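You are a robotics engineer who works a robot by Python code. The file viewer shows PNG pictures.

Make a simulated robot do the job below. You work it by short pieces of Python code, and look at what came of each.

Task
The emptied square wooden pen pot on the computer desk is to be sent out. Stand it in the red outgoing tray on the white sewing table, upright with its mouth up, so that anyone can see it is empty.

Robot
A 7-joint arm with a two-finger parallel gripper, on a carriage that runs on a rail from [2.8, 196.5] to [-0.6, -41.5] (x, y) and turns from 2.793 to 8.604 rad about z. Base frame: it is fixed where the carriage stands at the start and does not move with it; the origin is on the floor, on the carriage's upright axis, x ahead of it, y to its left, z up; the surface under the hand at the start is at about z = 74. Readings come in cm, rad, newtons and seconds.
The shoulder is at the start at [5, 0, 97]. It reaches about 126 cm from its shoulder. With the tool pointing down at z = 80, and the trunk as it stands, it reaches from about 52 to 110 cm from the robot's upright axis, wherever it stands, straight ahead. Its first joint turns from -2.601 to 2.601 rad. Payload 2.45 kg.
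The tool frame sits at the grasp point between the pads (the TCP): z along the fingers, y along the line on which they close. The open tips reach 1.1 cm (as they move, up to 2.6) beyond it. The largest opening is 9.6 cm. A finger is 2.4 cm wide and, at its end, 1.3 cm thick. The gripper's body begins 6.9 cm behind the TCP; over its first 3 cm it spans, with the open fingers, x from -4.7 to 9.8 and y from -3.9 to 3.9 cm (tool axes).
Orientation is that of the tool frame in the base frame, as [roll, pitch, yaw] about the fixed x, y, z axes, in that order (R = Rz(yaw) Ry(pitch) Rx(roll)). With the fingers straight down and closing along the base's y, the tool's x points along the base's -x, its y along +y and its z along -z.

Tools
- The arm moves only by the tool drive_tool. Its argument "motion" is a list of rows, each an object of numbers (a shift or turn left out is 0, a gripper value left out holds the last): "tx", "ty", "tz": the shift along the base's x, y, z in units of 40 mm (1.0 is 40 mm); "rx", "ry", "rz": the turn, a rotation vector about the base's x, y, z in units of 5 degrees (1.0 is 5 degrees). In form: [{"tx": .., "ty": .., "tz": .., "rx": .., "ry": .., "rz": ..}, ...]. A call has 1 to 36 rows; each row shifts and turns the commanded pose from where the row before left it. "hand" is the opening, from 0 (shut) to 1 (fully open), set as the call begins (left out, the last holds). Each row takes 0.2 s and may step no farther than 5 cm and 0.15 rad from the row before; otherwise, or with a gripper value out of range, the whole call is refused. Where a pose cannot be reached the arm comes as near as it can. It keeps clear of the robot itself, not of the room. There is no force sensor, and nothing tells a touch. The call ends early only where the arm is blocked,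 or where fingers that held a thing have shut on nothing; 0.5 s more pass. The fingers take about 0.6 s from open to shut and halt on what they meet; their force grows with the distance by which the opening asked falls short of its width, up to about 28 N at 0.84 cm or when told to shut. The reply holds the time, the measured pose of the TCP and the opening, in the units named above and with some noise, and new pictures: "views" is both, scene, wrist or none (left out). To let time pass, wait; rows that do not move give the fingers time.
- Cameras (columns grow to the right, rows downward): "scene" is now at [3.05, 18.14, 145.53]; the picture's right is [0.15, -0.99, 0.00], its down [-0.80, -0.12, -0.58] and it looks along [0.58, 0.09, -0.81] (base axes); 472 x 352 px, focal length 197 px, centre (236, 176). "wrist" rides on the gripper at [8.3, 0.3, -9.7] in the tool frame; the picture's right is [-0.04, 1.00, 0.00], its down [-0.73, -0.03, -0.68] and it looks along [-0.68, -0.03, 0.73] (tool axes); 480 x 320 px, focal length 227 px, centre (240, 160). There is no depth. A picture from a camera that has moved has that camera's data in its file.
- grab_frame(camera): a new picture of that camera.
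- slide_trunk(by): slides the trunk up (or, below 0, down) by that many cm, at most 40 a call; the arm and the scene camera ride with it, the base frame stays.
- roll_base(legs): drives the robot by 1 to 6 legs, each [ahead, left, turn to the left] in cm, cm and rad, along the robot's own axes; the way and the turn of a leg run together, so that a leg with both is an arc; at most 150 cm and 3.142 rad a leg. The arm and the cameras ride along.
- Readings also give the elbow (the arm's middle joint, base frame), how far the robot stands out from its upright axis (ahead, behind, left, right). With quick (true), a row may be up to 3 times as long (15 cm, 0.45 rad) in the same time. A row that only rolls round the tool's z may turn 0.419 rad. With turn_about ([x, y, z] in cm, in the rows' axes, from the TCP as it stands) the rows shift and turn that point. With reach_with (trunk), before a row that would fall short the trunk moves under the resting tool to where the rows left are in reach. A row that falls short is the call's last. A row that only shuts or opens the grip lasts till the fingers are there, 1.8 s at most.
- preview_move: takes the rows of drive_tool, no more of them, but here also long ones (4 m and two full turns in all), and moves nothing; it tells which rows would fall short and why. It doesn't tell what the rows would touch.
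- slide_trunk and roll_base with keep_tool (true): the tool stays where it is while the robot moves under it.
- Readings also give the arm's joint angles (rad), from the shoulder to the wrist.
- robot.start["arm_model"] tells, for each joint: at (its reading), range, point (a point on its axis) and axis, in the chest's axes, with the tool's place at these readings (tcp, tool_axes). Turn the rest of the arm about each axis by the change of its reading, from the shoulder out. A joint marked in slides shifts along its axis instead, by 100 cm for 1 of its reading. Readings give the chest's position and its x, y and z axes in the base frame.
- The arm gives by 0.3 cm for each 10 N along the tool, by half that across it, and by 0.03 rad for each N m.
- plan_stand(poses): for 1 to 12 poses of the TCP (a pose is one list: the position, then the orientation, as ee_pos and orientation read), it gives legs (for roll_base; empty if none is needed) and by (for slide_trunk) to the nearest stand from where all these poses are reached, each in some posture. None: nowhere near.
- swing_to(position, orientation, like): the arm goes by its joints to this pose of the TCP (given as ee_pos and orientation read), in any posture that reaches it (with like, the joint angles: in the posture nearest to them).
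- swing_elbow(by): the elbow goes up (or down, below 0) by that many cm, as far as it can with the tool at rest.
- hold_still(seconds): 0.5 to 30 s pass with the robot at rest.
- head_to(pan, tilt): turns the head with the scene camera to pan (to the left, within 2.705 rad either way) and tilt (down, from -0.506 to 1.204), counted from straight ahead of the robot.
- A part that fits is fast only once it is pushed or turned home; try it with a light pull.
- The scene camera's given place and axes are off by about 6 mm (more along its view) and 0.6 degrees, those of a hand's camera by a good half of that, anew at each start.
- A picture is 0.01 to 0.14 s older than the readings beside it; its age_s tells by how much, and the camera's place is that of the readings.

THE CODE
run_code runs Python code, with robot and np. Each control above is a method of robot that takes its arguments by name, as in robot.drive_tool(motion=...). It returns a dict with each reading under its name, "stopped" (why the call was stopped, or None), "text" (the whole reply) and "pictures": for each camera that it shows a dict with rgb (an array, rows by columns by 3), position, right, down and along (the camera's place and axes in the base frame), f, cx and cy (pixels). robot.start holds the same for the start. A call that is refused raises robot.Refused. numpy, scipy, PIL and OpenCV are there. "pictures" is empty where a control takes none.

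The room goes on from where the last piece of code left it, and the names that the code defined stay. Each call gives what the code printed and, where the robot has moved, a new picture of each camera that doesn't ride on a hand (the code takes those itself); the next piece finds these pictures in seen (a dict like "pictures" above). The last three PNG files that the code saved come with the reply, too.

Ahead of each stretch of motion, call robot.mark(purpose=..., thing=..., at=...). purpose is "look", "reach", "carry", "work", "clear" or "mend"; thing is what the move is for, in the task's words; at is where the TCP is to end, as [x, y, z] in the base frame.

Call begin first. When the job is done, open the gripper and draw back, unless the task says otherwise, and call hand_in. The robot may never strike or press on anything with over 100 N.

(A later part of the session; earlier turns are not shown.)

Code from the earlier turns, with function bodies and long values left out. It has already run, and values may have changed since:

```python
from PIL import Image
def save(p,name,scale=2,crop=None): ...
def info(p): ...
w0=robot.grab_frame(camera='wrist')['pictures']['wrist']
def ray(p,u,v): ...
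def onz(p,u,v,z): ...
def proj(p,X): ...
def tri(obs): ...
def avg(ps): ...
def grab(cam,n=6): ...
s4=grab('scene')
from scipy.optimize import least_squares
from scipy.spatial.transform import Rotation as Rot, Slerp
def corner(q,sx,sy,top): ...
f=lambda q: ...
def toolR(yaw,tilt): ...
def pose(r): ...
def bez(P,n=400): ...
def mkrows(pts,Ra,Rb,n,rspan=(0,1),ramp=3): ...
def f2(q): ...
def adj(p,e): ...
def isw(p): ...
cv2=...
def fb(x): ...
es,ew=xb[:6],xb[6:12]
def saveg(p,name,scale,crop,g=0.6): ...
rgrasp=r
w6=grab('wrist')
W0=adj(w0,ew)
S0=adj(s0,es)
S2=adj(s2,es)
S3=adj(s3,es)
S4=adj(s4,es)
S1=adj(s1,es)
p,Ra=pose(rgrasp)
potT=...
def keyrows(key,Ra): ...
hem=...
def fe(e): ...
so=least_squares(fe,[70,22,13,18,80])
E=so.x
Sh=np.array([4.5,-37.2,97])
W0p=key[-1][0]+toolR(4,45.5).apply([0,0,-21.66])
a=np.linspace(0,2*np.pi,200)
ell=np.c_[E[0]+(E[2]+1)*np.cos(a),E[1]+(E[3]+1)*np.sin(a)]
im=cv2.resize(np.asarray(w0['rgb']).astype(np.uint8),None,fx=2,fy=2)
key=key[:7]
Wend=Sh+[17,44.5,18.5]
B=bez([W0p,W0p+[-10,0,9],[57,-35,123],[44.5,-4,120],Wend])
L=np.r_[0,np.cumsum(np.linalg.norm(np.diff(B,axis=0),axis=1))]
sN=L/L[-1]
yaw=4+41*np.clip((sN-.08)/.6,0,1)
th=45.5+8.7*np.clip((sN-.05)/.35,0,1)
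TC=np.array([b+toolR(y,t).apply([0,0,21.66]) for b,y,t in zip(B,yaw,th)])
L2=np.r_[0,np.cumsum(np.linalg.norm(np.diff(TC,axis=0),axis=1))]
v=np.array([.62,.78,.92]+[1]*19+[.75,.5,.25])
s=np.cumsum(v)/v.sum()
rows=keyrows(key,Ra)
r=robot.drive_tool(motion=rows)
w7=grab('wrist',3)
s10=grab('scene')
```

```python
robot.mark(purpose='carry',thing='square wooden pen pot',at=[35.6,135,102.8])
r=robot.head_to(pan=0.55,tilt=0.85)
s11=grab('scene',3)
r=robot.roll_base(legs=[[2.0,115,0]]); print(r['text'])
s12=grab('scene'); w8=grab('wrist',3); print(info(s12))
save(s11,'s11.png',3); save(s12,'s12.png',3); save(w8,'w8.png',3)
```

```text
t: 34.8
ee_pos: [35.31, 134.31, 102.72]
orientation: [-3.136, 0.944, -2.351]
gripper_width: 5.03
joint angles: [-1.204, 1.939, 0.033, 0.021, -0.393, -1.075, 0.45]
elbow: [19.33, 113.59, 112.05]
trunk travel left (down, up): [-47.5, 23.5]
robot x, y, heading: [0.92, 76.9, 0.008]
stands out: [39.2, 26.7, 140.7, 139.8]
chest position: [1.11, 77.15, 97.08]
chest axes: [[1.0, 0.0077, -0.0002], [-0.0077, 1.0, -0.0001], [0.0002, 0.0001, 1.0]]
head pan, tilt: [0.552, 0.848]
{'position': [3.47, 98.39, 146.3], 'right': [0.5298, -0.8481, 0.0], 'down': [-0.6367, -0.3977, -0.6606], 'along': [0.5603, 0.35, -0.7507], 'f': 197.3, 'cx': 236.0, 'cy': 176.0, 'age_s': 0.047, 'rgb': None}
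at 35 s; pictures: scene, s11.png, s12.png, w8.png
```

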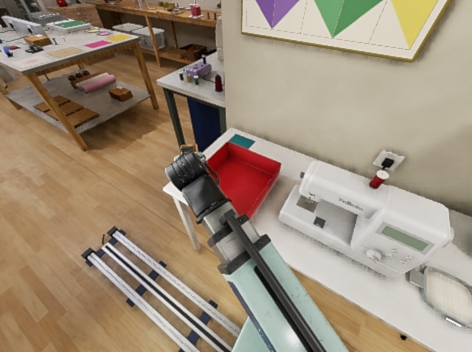

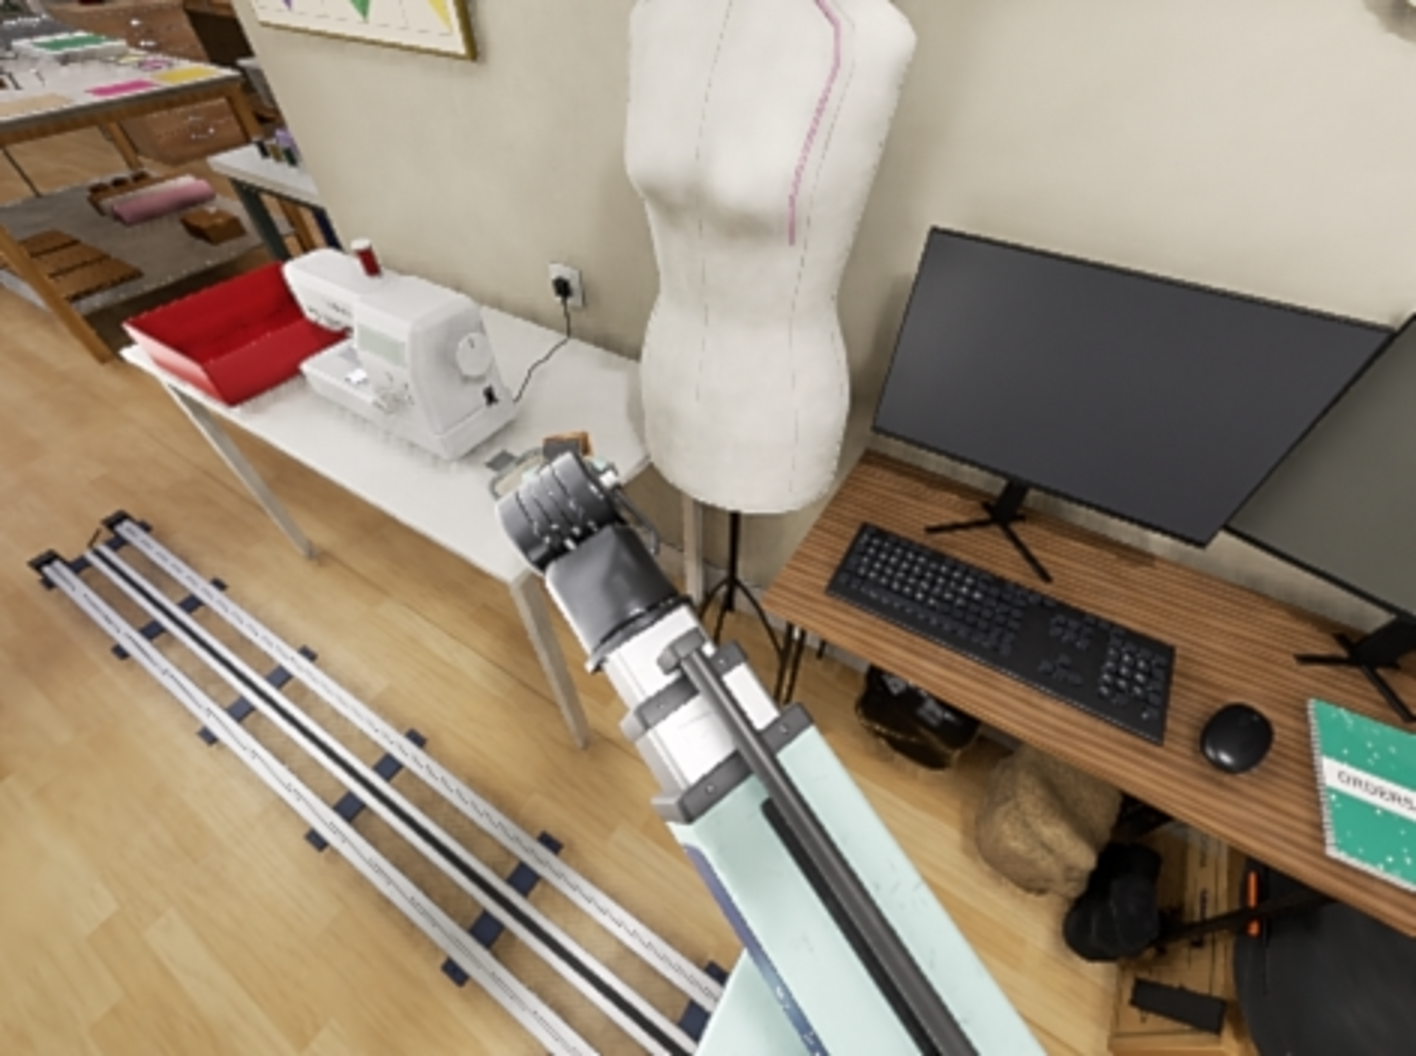

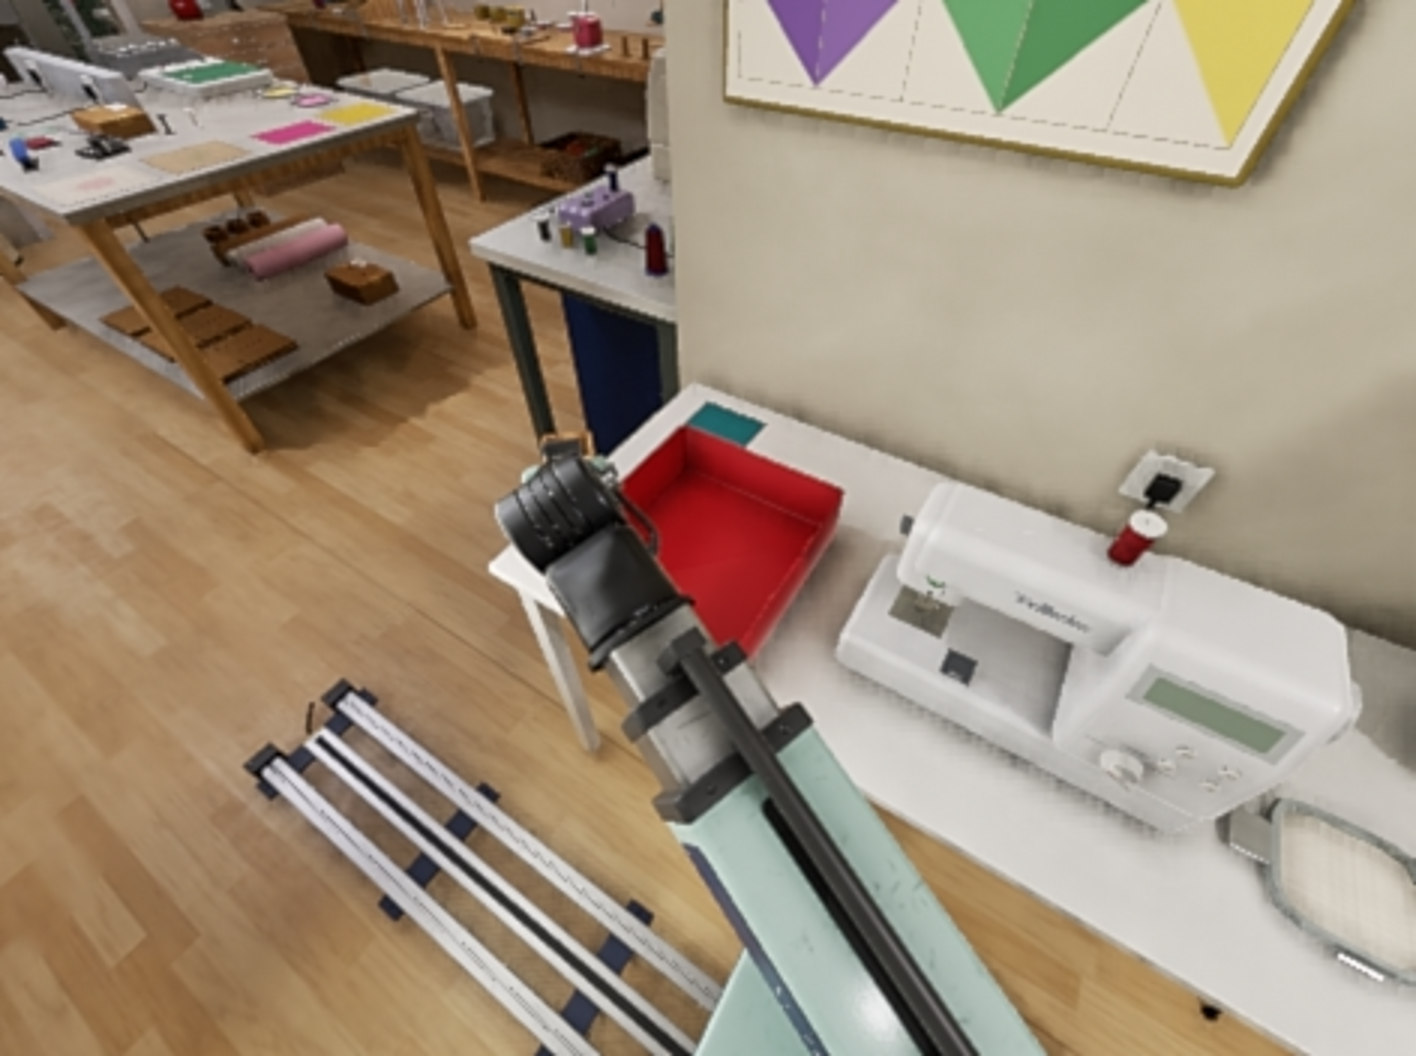

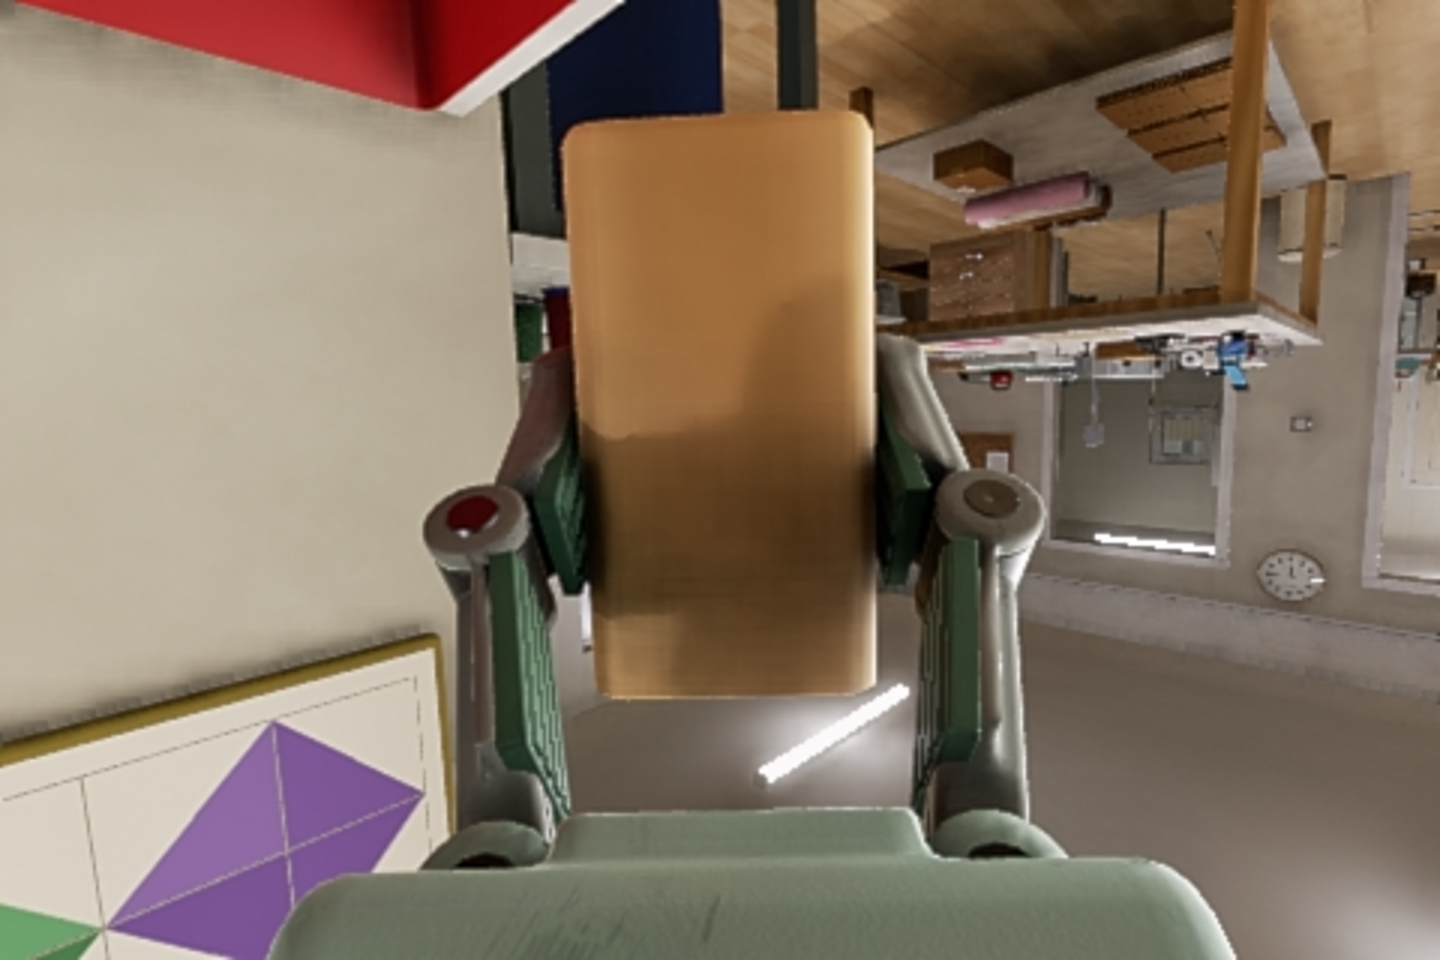

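```python
S11=adj(s11,es);S12=adj(s12,es);W7=adj(w7,ew);W8=adj(w8,ew)
T3=lambda l:tri([(p,u/3,v/3) for p,u,v in l])
print('rim back-left',T3([(S2,765,406),(S12,685,426),(W8,430,111)]))
print('rim front-left',T3([(S2,637,434),(S11,122,323),(W7,1345,254)]))
print('rim front-right',T3([(S2,683,495),(S11,210,374),(W7,1320,223)]))
print('base front-right',T3([(S2,686,533),(S11,231,406),(W7,1328,133),(S0,60,565)]))
print('floor back-left',T3([(S2,764,440),(S12,688,468)]))
print('table far front',T3([(S2,617,446),(S12,489,567),(S11,119,352),(W7,1365,197)]))
print('table far back',T3([(S2,812,404),(S12,694,382),(W8,460,115)]))
print('table near front',T3([(S11,507,581),(W0,232*1.5,68*1.5)]))
for z in (82,83,84): print(z,onz(S12,685/3,426/3,z),onz(S12,844/3,491/3,z),onz(S12,752/3,650/3,z))
print('floor',onz(S12,688/3,468/3,74.4),onz(S12,820/3,528/3,74.4))
saveg(s12,'s12c.png',10,(190,120,300,225),0.7)
```

```text
rim back-left (array([ 67.95, 142.58,  84.38]), [[-0.04, -0.06], [-0.08, -0.2], [-0.65, -0.87]])
rim front-left (array([ 35.14, 144.32,  83.7 ]), [[-0.09, -0.93], [2.25, 0.37], [2.65, -0.41]])
rim front-right (array([ 35.13, 115.17,  83.22]), [[0.56, 0.58], [-0.43, -2.03], [3.03, -2.4]])
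base front-right (array([ 35.18, 116.47,  73.91]), [[-0.76, -0.76], [1.17, -0.05], [2.81, -0.68], [1.91, -0.77]])
floor back-left (array([ 68.08, 142.31,  74.91]), [[-0.05, 0.06], [0.05, -0.11]])
table far front (array([ 33.83, 157.23,  73.86]), [[0.53, -0.31], [-0.38, -0.52], [2.14, -0.15], [4.38, -0.82]])
table far back (array([ 90.54, 155.11,  75.04]), [[-0.07, 0.08], [0.59, 0.15], [1.3, 0.79]])
table near front (array([32.16, 37.48, 74.68]), [[0.91, -0.99], [-0.54, -4.57]])
82 [ 70.29 144.16  82.  ] [ 69.94 114.53  82.  ] [ 38.15 113.08  82.  ]
83 [ 69.26 143.44  83.  ] [ 68.91 114.27  83.  ] [ 37.62 112.84  83.  ]
84 [ 68.23 142.73  84.  ] [ 67.89 114.01  84.  ] [ 37.08 112.61  84.  ]
floor [ 68.46 142.6   74.4 ] [ 67.73 116.41  74.4 ]
at 35 s; pictures: s12c.png
```

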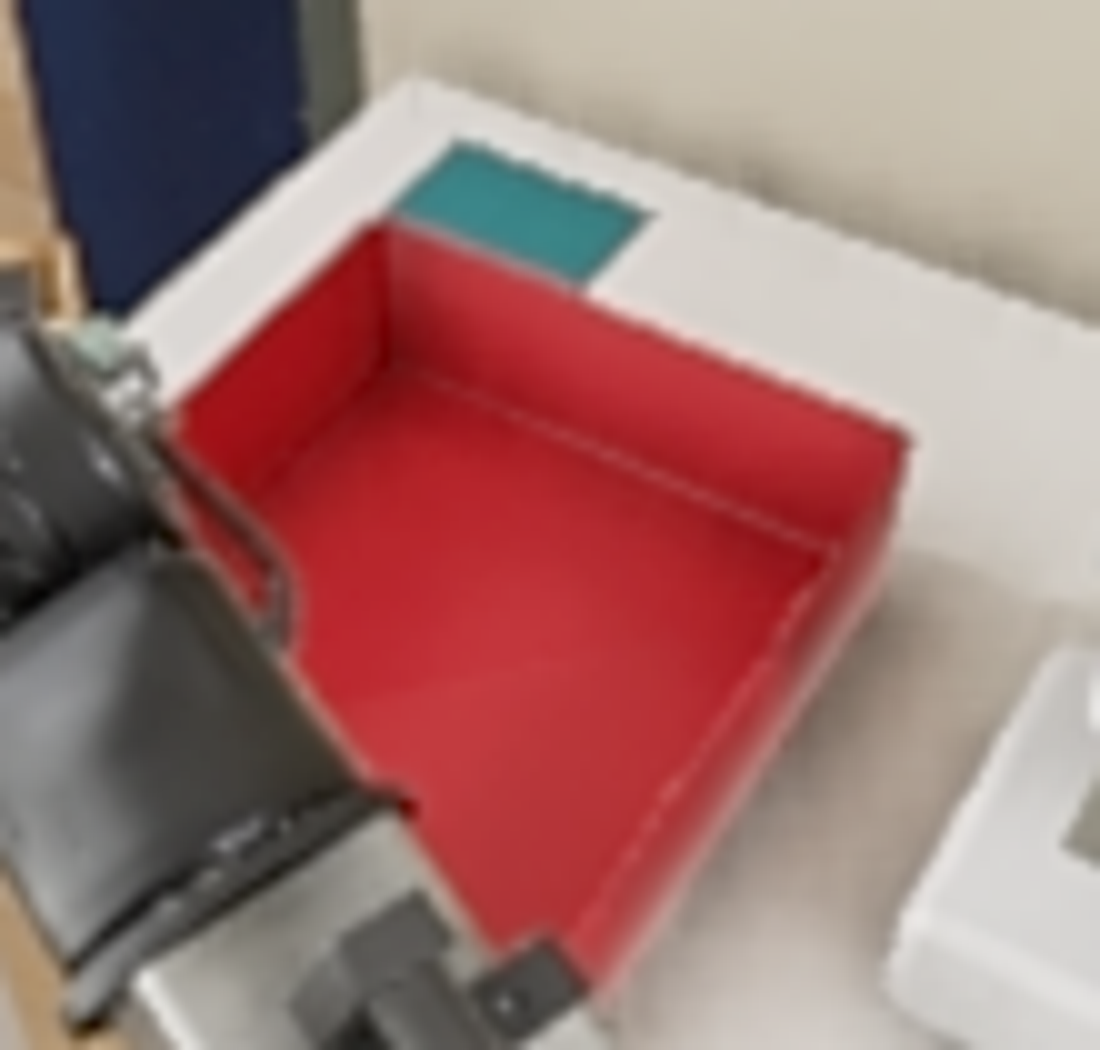

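```python
p,Ra=pose(r)
Rp=Rot.from_euler('z',41,degrees=True)*pose(rgrasp)[1]
H=np.array([56,133,82.3])
rows,P=mkrows(bez([p,[51,133.3,102],[56,133,98],H]),Ra,Rp,12,ramp=3); print(P)
pv=robot.preview_move(motion=rows+[{'tz':-0.6}])['text']; print(pv)
if 'every row' in pv:
    robot.mark(purpose='carry',thing='square wooden pen pot',at=[56,133,80.1])
    r=robot.drive_tool(motion=rows); print(r['text'])
    w9=grab('wrist'); s13=grab('scene'); print(info(w9))
    saveg(w9,'w9.png',3,None,0.7); save(s13,'s13.png',7,(160,110,320,250))
```

```text
len 34.1 max step 3.79
[[ 35.31 134.31 102.72]
 [ 36.26 134.25 102.67]
 [ 38.14 134.13 102.54]
 [ 40.97 133.95 102.25]
 [ 44.69 133.71 101.56]
 [ 48.26 133.48 100.32]
 [ 51.41 133.28  98.24]
 [ 53.71 133.14  95.25]
 [ 55.05 133.06  91.71]
 [ 55.72 133.02  87.98]
 [ 55.94 133.    85.14]
 [ 55.99 133.    83.25]
 [ 56.   133.    82.3 ]]
every row is in reach
t: 38.4
ee_pos: [56.13, 133.0, 82.28]
orientation: [-3.136, 0.943, -2.349]
gripper_width: 5.03
joint angles: [-0.85, 1.536, 0.063, 0.052, -0.105, -0.597, 0.126]
elbow: [37.17, 113.05, 95.68]
joints allow a turn about the tool's z of: [2.793, -3.142]
trunk travel left (down, up): [-47.5, 23.5]
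robot x, y, heading: [0.93, 76.93, 0.008]
stands out: [59.9, 26.7, 140.7, 139.8]
chest position: [1.1, 77.17, 97.08]
chest axes: [[1.0, 0.0077, 0.0], [-0.0077, 1.0, 0.0], [0.0, 0.0, 1.0]]
head pan, tilt: [0.552, 0.848]
{'position': [47.0, 124.24, 81.18], 'right': [-0.691, 0.7223, 0.0285], 'down': [-0.0663, -0.1024, 0.9926], 'along': [0.7199, 0.684, 0.1187], 'f': 226.6, 'cx': 240.0, 'cy': 160.0, 'age_s': 0.02, 'rgb': None}
at 38 s; pictures: scene, w9.png, s13.png
```

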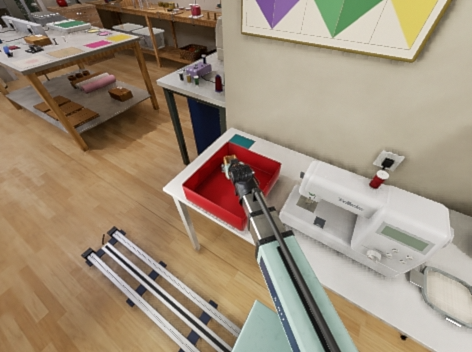

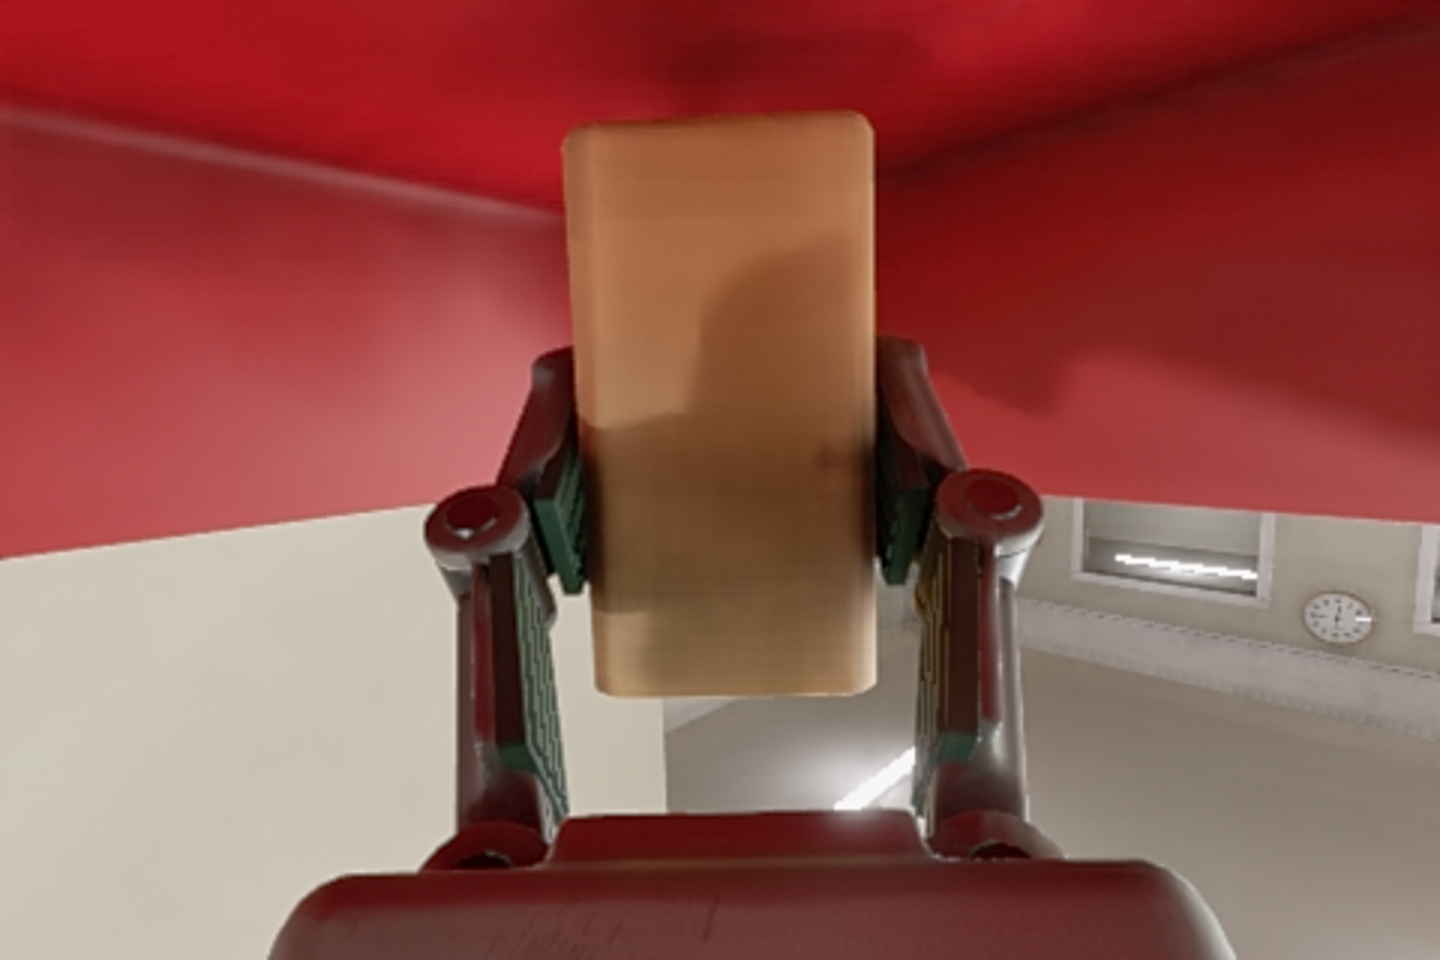

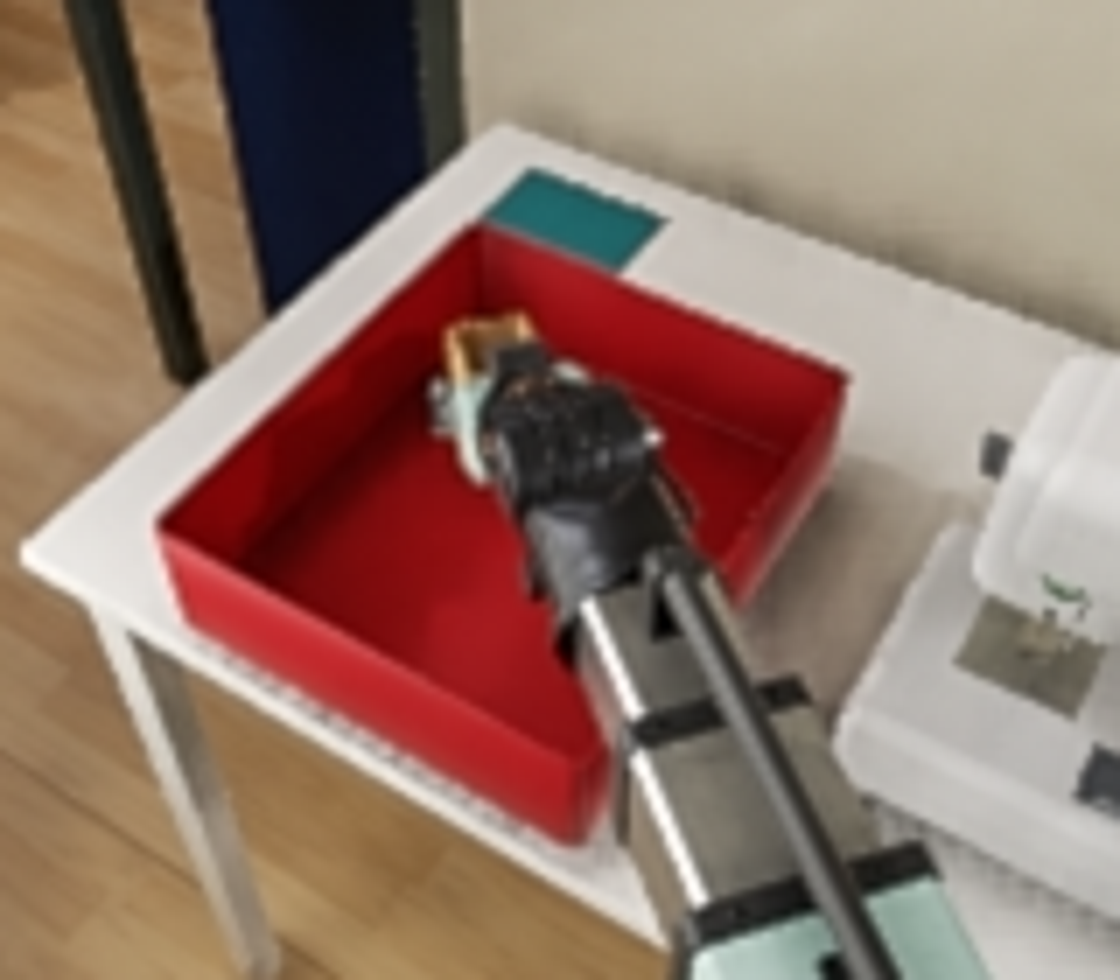

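```python
def plane(p,a,b):
    o,d1=ray(p,*a);_,d2=ray(p,*b);n=np.cross(d1,d2);return o,n/np.linalg.norm(n)
def hit(p,uv,pl):
    o,d=ray(p,*uv);return o+d*((pl[0]-o)@pl[1])/(d@pl[1])
c12=lambda u,v:(190+u/10,120+v/10)
for W,S in [(adj(w9,ew),S12),(w9,s12)]:
    pl=plane(S,c12(440,378),c12(830,547)); print('fillet',[hit(W,(u/3,v/3),pl) for u,v in[(10,117),(540,217)]])
    pl=plane(S,c12(440,386),c12(825,556)); print('floor edge',[hit(W,(u/3,v/3),pl) for u,v in[(10,100),(540,206)]])
    pl=plane(S,c12(385,217),c12(912,437)); print('rim',[hit(W,(u/3,v/3),pl) for u,v in[(0,560),(430,505)]])
    pl=plane(S,c12(380,375),c12(255,485)); print('left floor edge',[hit(W,(u/3,v/3),pl) for u,v in[(900,178),(1400,30)]])
W6=adj(w6,ew); o,d=ray(W6,720/3,118/3); X=o+d*(82.1-o[0])/d[0]; print('pot base at grasp',X, rgrasp['ee_pos'])
p,Ra=pose(r); print('pot axis',(Ra*pose(rgrasp)[1].inv()).apply([0,0,1])*57.3)
```

```text
fillet [array([ 68.3 , 124.02,  74.6 ]), array([ 68.27, 136.32,  74.73])]
floor edge [array([ 67.86, 124.07,  74.39]), array([ 67.96, 136.16,  74.47])]
rim [array([ 68.16, 122.89,  83.88]), array([ 68.34, 132.01,  83.89])]
left floor edge [array([ 58.92, 143.28,  74.41]), array([ 48.23, 144.6 ,  73.88])]
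fillet [array([ 66.6 , 124.03,  75.33]), array([ 66.5 , 135.42,  75.45])]
floor edge [array([ 66.16, 124.07,  75.14]), array([ 66.17, 135.25,  75.22])]
rim [array([ 66.93, 122.96,  84.01]), array([ 67.06, 131.61,  84.01])]
left floor edge [array([ 58.4 , 142.78,  74.84]), array([ 47.98, 144.06,  74.32])]
pot base at grasp [ 82.1  -54.85  74.16] [83.53, -54.8, 79.61]
pot axis [-0.01  0.33 57.3 ]
at 38 s; pictures: none, as the robot has not moved
```

```python
robot.mark(purpose='carry',thing='square wooden pen pot',at=[56.1,133,79.85])
r=robot.drive_tool(motion=[{'tz':-d/4} for d in (0.8,0.8,0.5,0.32)]); print(r['text'])
w10=grab('wrist'); saveg(w10,'w10.png',3,None,0.7)
c=Image.new('RGB',(1440,720))
for i,w in enumerate([w9,w10]):
    c.paste(Image.fromarray((255*(w['rgb']/255)**.6).astype(np.uint8)).crop((150,0,330,180)).resize((720,720),Image.BICUBIC),(720*i,0))
c.save('cmp.png')
```

```text
t: 39.5
ee_pos: [55.96, 132.9, 80.09]
orientation: [-3.136, 0.945, -2.349]
gripper_width: 5.03
joint angles: [-0.85, 1.497, 0.063, 0.052, -0.113, -0.555, 0.134]
elbow: [37.23, 112.94, 93.53]
joints allow a turn about the tool's z of: [2.793, -3.142]
trunk travel left (down, up): [-47.5, 23.5]
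robot x, y, heading: [0.93, 76.93, 0.008]
stands out: [59.9, 26.7, 140.7, 139.8]
chest position: [1.09, 77.16, 97.09]
chest axes: [[1.0, 0.0077, 0.0001], [-0.0077, 1.0, 0.0001], [-0.0001, -0.0001, 1.0]]
head pan, tilt: [0.552, 0.848]
at 40 s; pictures: scene, w10.png, cmp.png
```

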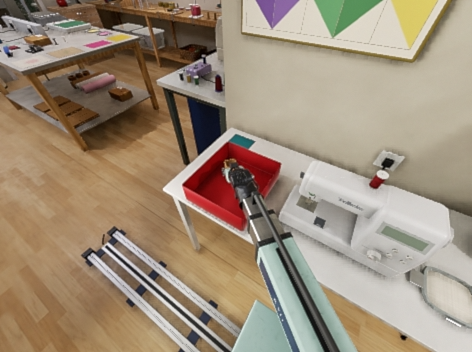

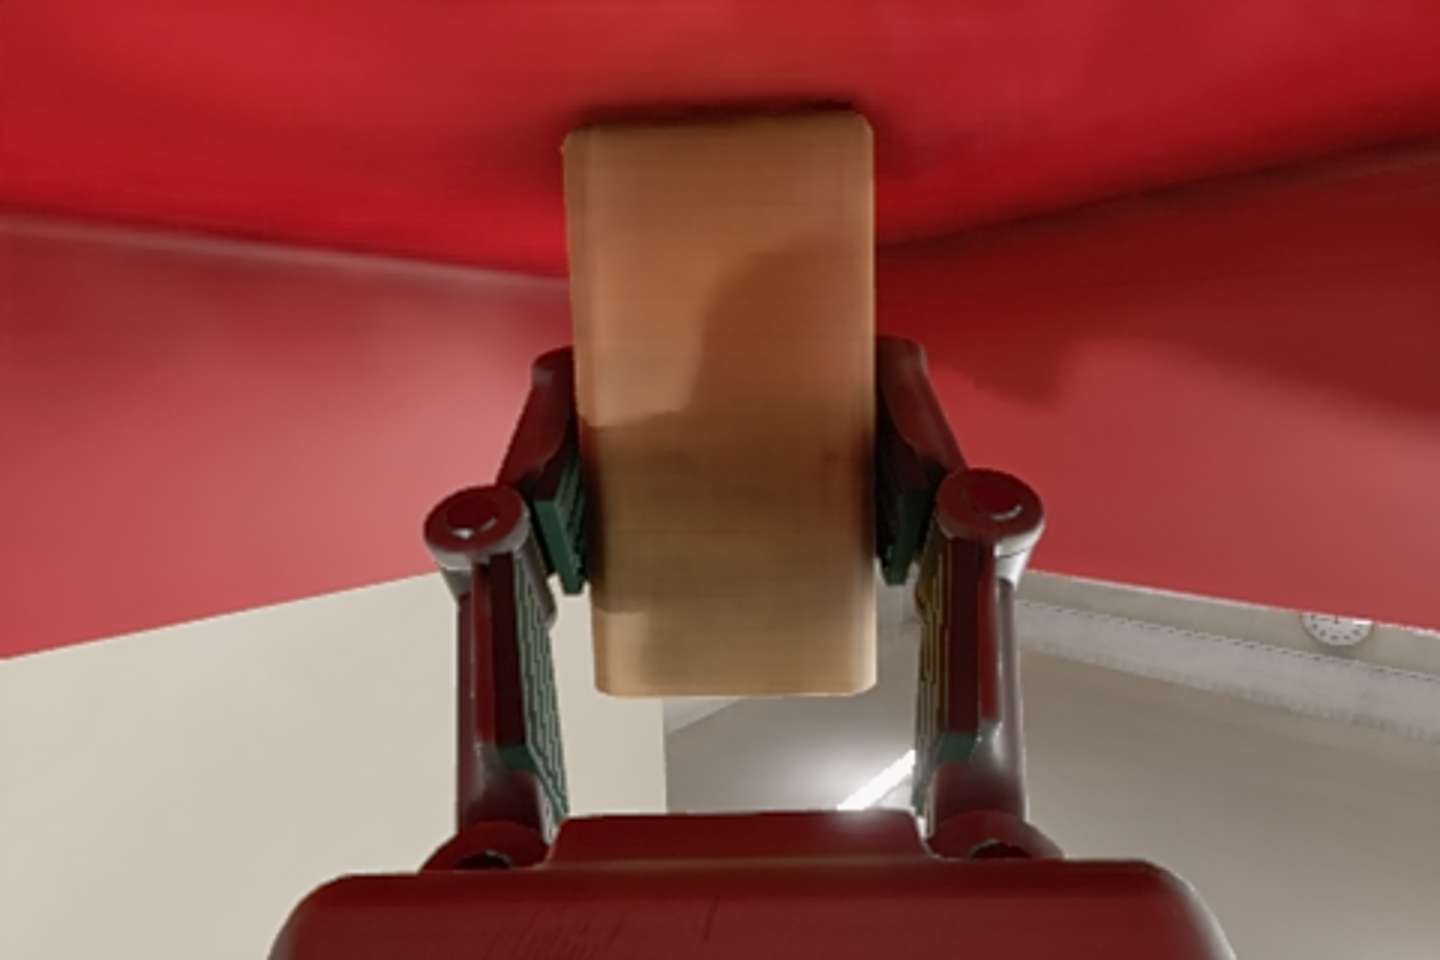

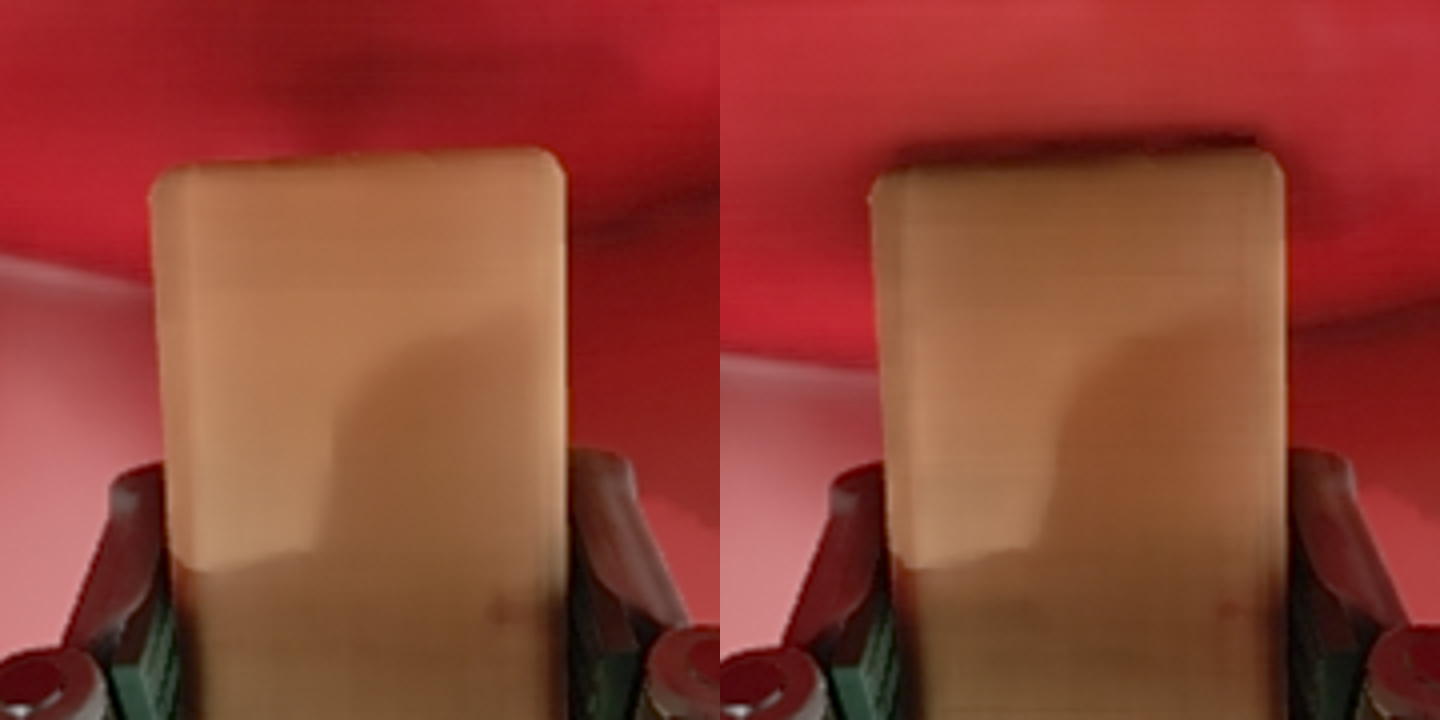

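```python
pl=plane(adj(w9,ew),(10/3,117/3),(540/3,217/3)); print('fillet',[hit(adj(w10,ew),(u/3,v/3),pl) for u,v in[(10,228),(540,283)]])
robot.mark(purpose='clear',thing='square wooden pen pot',at=[36,127,103])
r=robot.drive_tool(motion=[{}],hand=0.88); print(r['text'])
w11=grab('wrist'); saveg(w11,'w11.png',3,None,0.7)
```

```text
fillet [array([ 67.08, 123.81,  74.96]), array([ 67.92, 136.02,  74.83])]
t: 40.3
ee_pos: [55.96, 132.9, 80.05]
orientation: [-3.139, 0.949, -2.352]
gripper_width: 8.4
joint angles: [-0.85, 1.494, 0.063, 0.052, -0.112, -0.552, 0.134]
elbow: [36.95, 113.0, 93.32]
joints allow a turn about the tool's z of: [2.793, -3.142]
trunk travel left (down, up): [-47.5, 23.5]
robot x, y, heading: [0.93, 76.93, 0.008]
stands out: [60.6, 26.7, 140.7, 139.8]
chest position: [1.1, 77.17, 97.08]
chest axes: [[1.0, 0.0077, 0.0], [-0.0077, 1.0, 0.0], [0.0, 0.0, 1.0]]
head pan, tilt: [0.552, 0.848]
at 40 s; pictures: scene, w11.png
```

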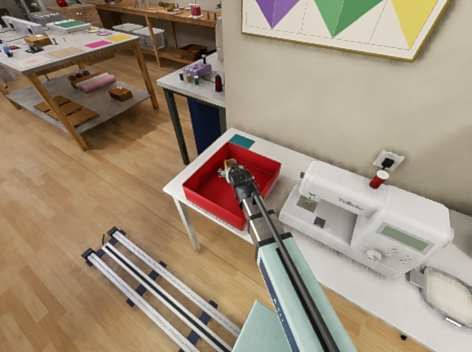

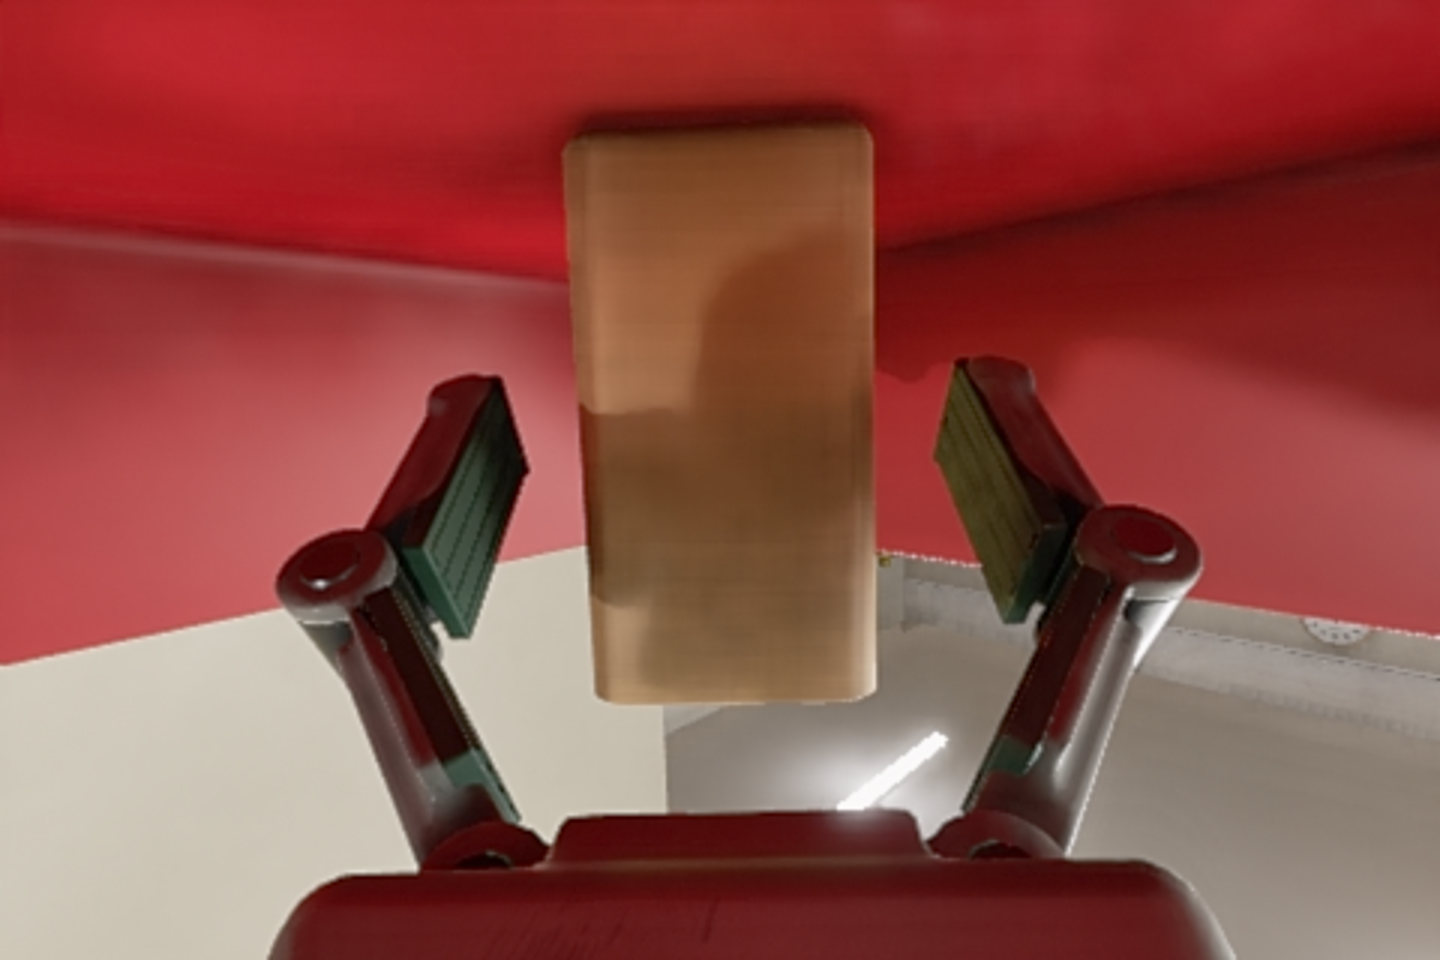

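```python
p,Ra=pose(r)
End=np.array([37,133,101])
rows,P=mkrows(bez([p,p+[-2.5,-2.5,15],[50,131.5,100],End]),Ra,Ra,10,ramp=2); print(P)
pv=robot.preview_move(motion=rows)['text']; print(pv)
if 'every row' in pv:
    robot.mark(purpose='clear',thing='square wooden pen pot',at=End.tolist())
    r=robot.drive_tool(motion=rows,hand=1.0); print(r['text'])
    s14=grab('scene'); w12=grab('wrist',3)
    save(s14,'s14.png',3); saveg(s14,'s14c.png',8,(160,110,310,245),0.8); save(w12,'w12.png',2)
    S14=adj(s14,es); print('expected rim centre px',proj(S14,[56.8,133.7,83.9]))
```

```text
len 31.8 max step 3.98
[[ 55.96 132.9   80.05]
 [ 55.74 132.69  81.34]
 [ 55.24 132.3   83.92]
 [ 54.31 131.82  87.76]
 [ 53.01 131.5   91.5 ]
 [ 51.07 131.42  94.96]
 [ 48.25 131.63  97.75]
 [ 44.74 132.04  99.54]
 [ 40.92 132.53 100.52]
 [ 38.31 132.85 100.88]
 [ 37.   133.   101.  ]]
every row is in reach
t: 42.9
ee_pos: [37.07, 133.01, 100.95]
orientation: [-3.137, 0.949, -2.352]
gripper_width: 9.56
joint angles: [-1.162, 1.908, 0.024, 0.014, -0.365, -1.026, 0.424]
elbow: [20.76, 111.8, 110.18]
joints allow a turn about the tool's z of: [2.443, -3.316]
trunk travel left (down, up): [-47.5, 23.5]
robot x, y, heading: [0.93, 76.93, 0.008]
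stands out: [41.7, 26.7, 140.7, 139.8]
chest position: [1.1, 77.17, 97.08]
chest axes: [[1.0, 0.0077, 0.0], [-0.0077, 1.0, 0.0], [0.0, 0.0, 1.0]]
head pan, tilt: [0.552, 0.848]
expected rim centre px [231.14 162.39]
at 43 s; pictures: scene, s14.png, s14c.png, w12.png
```

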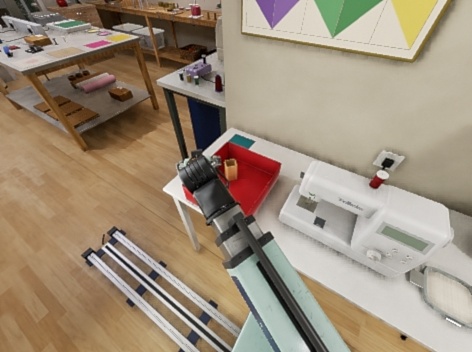

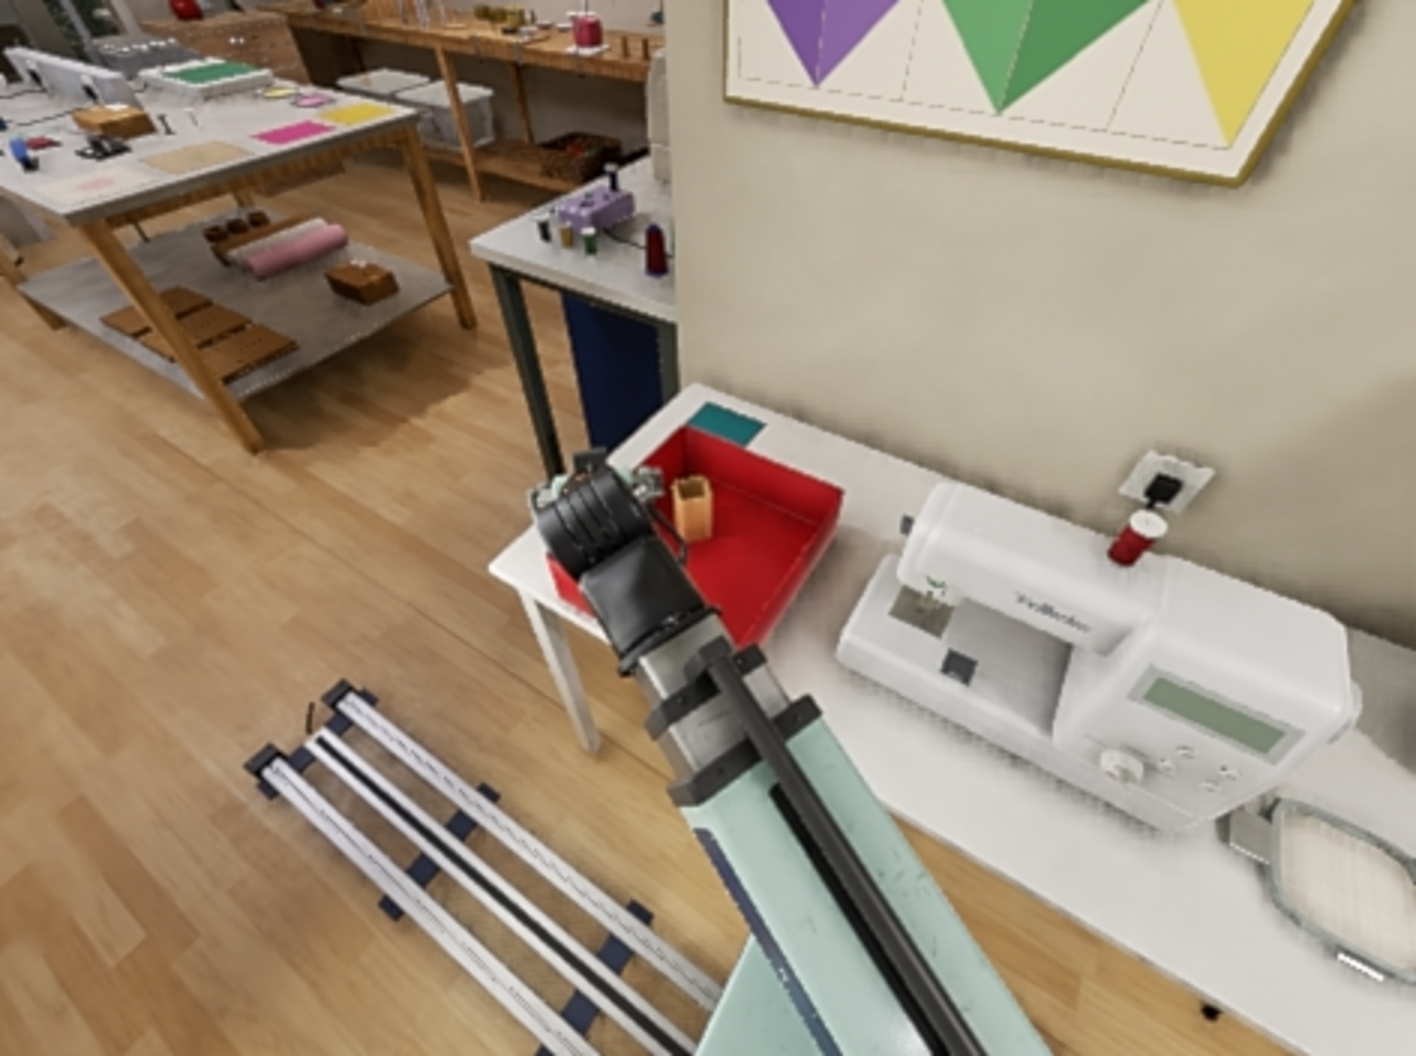

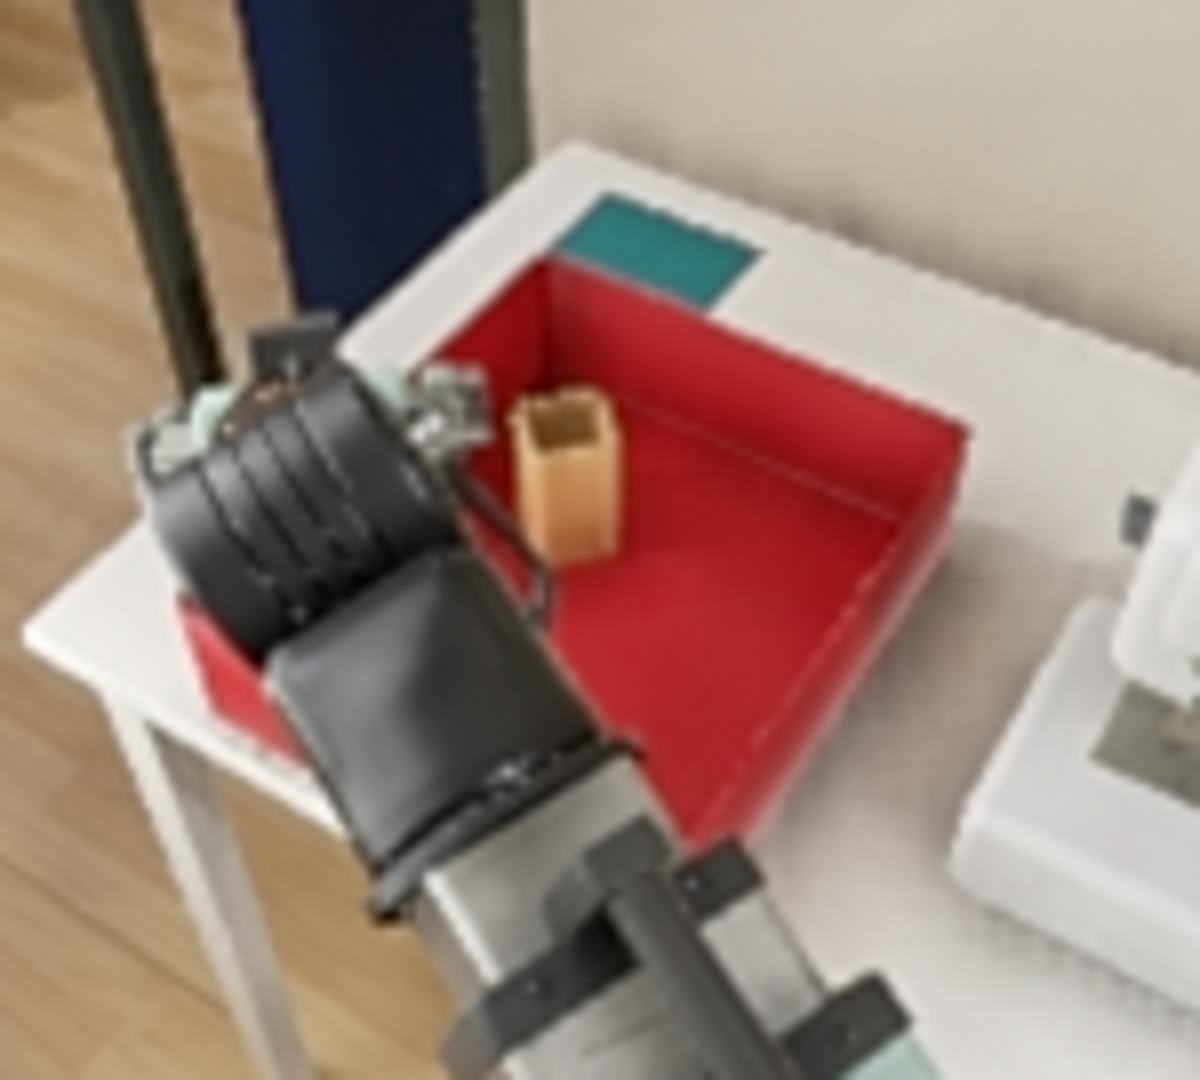

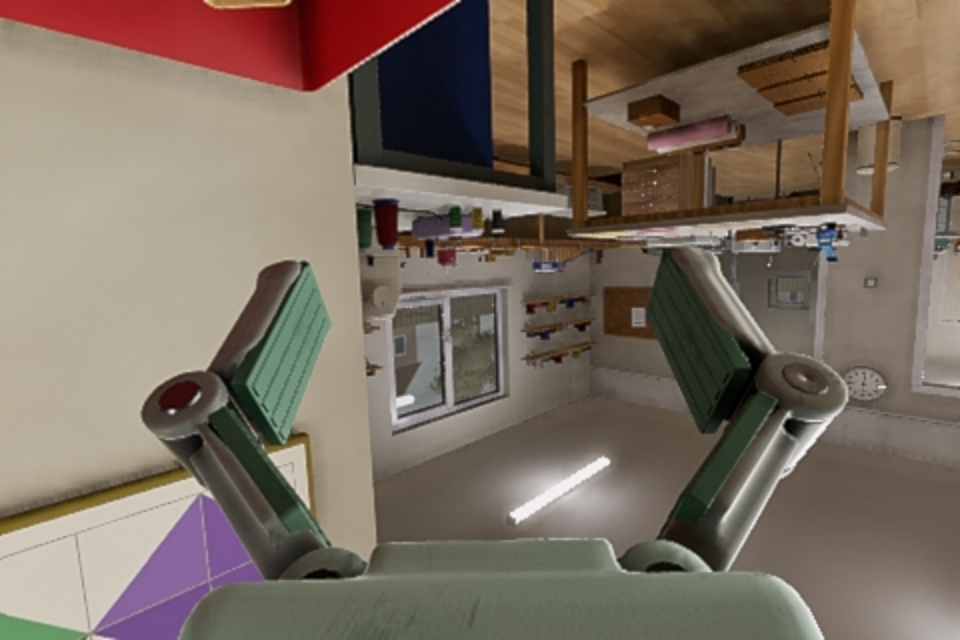

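```python
r=robot.hold_still(seconds=2)
s15=grab('scene'); d=np.abs(s15['rgb']-s14['rgb'])[152:186,220:244]; print(d.mean(),d.max())
saveg(s15,'s15c.png',8,(160,110,310,245),0.8)
```

```text
1.0616830065359473 25.499999999999993
at 45 s; pictures: scene, s15c.png
```

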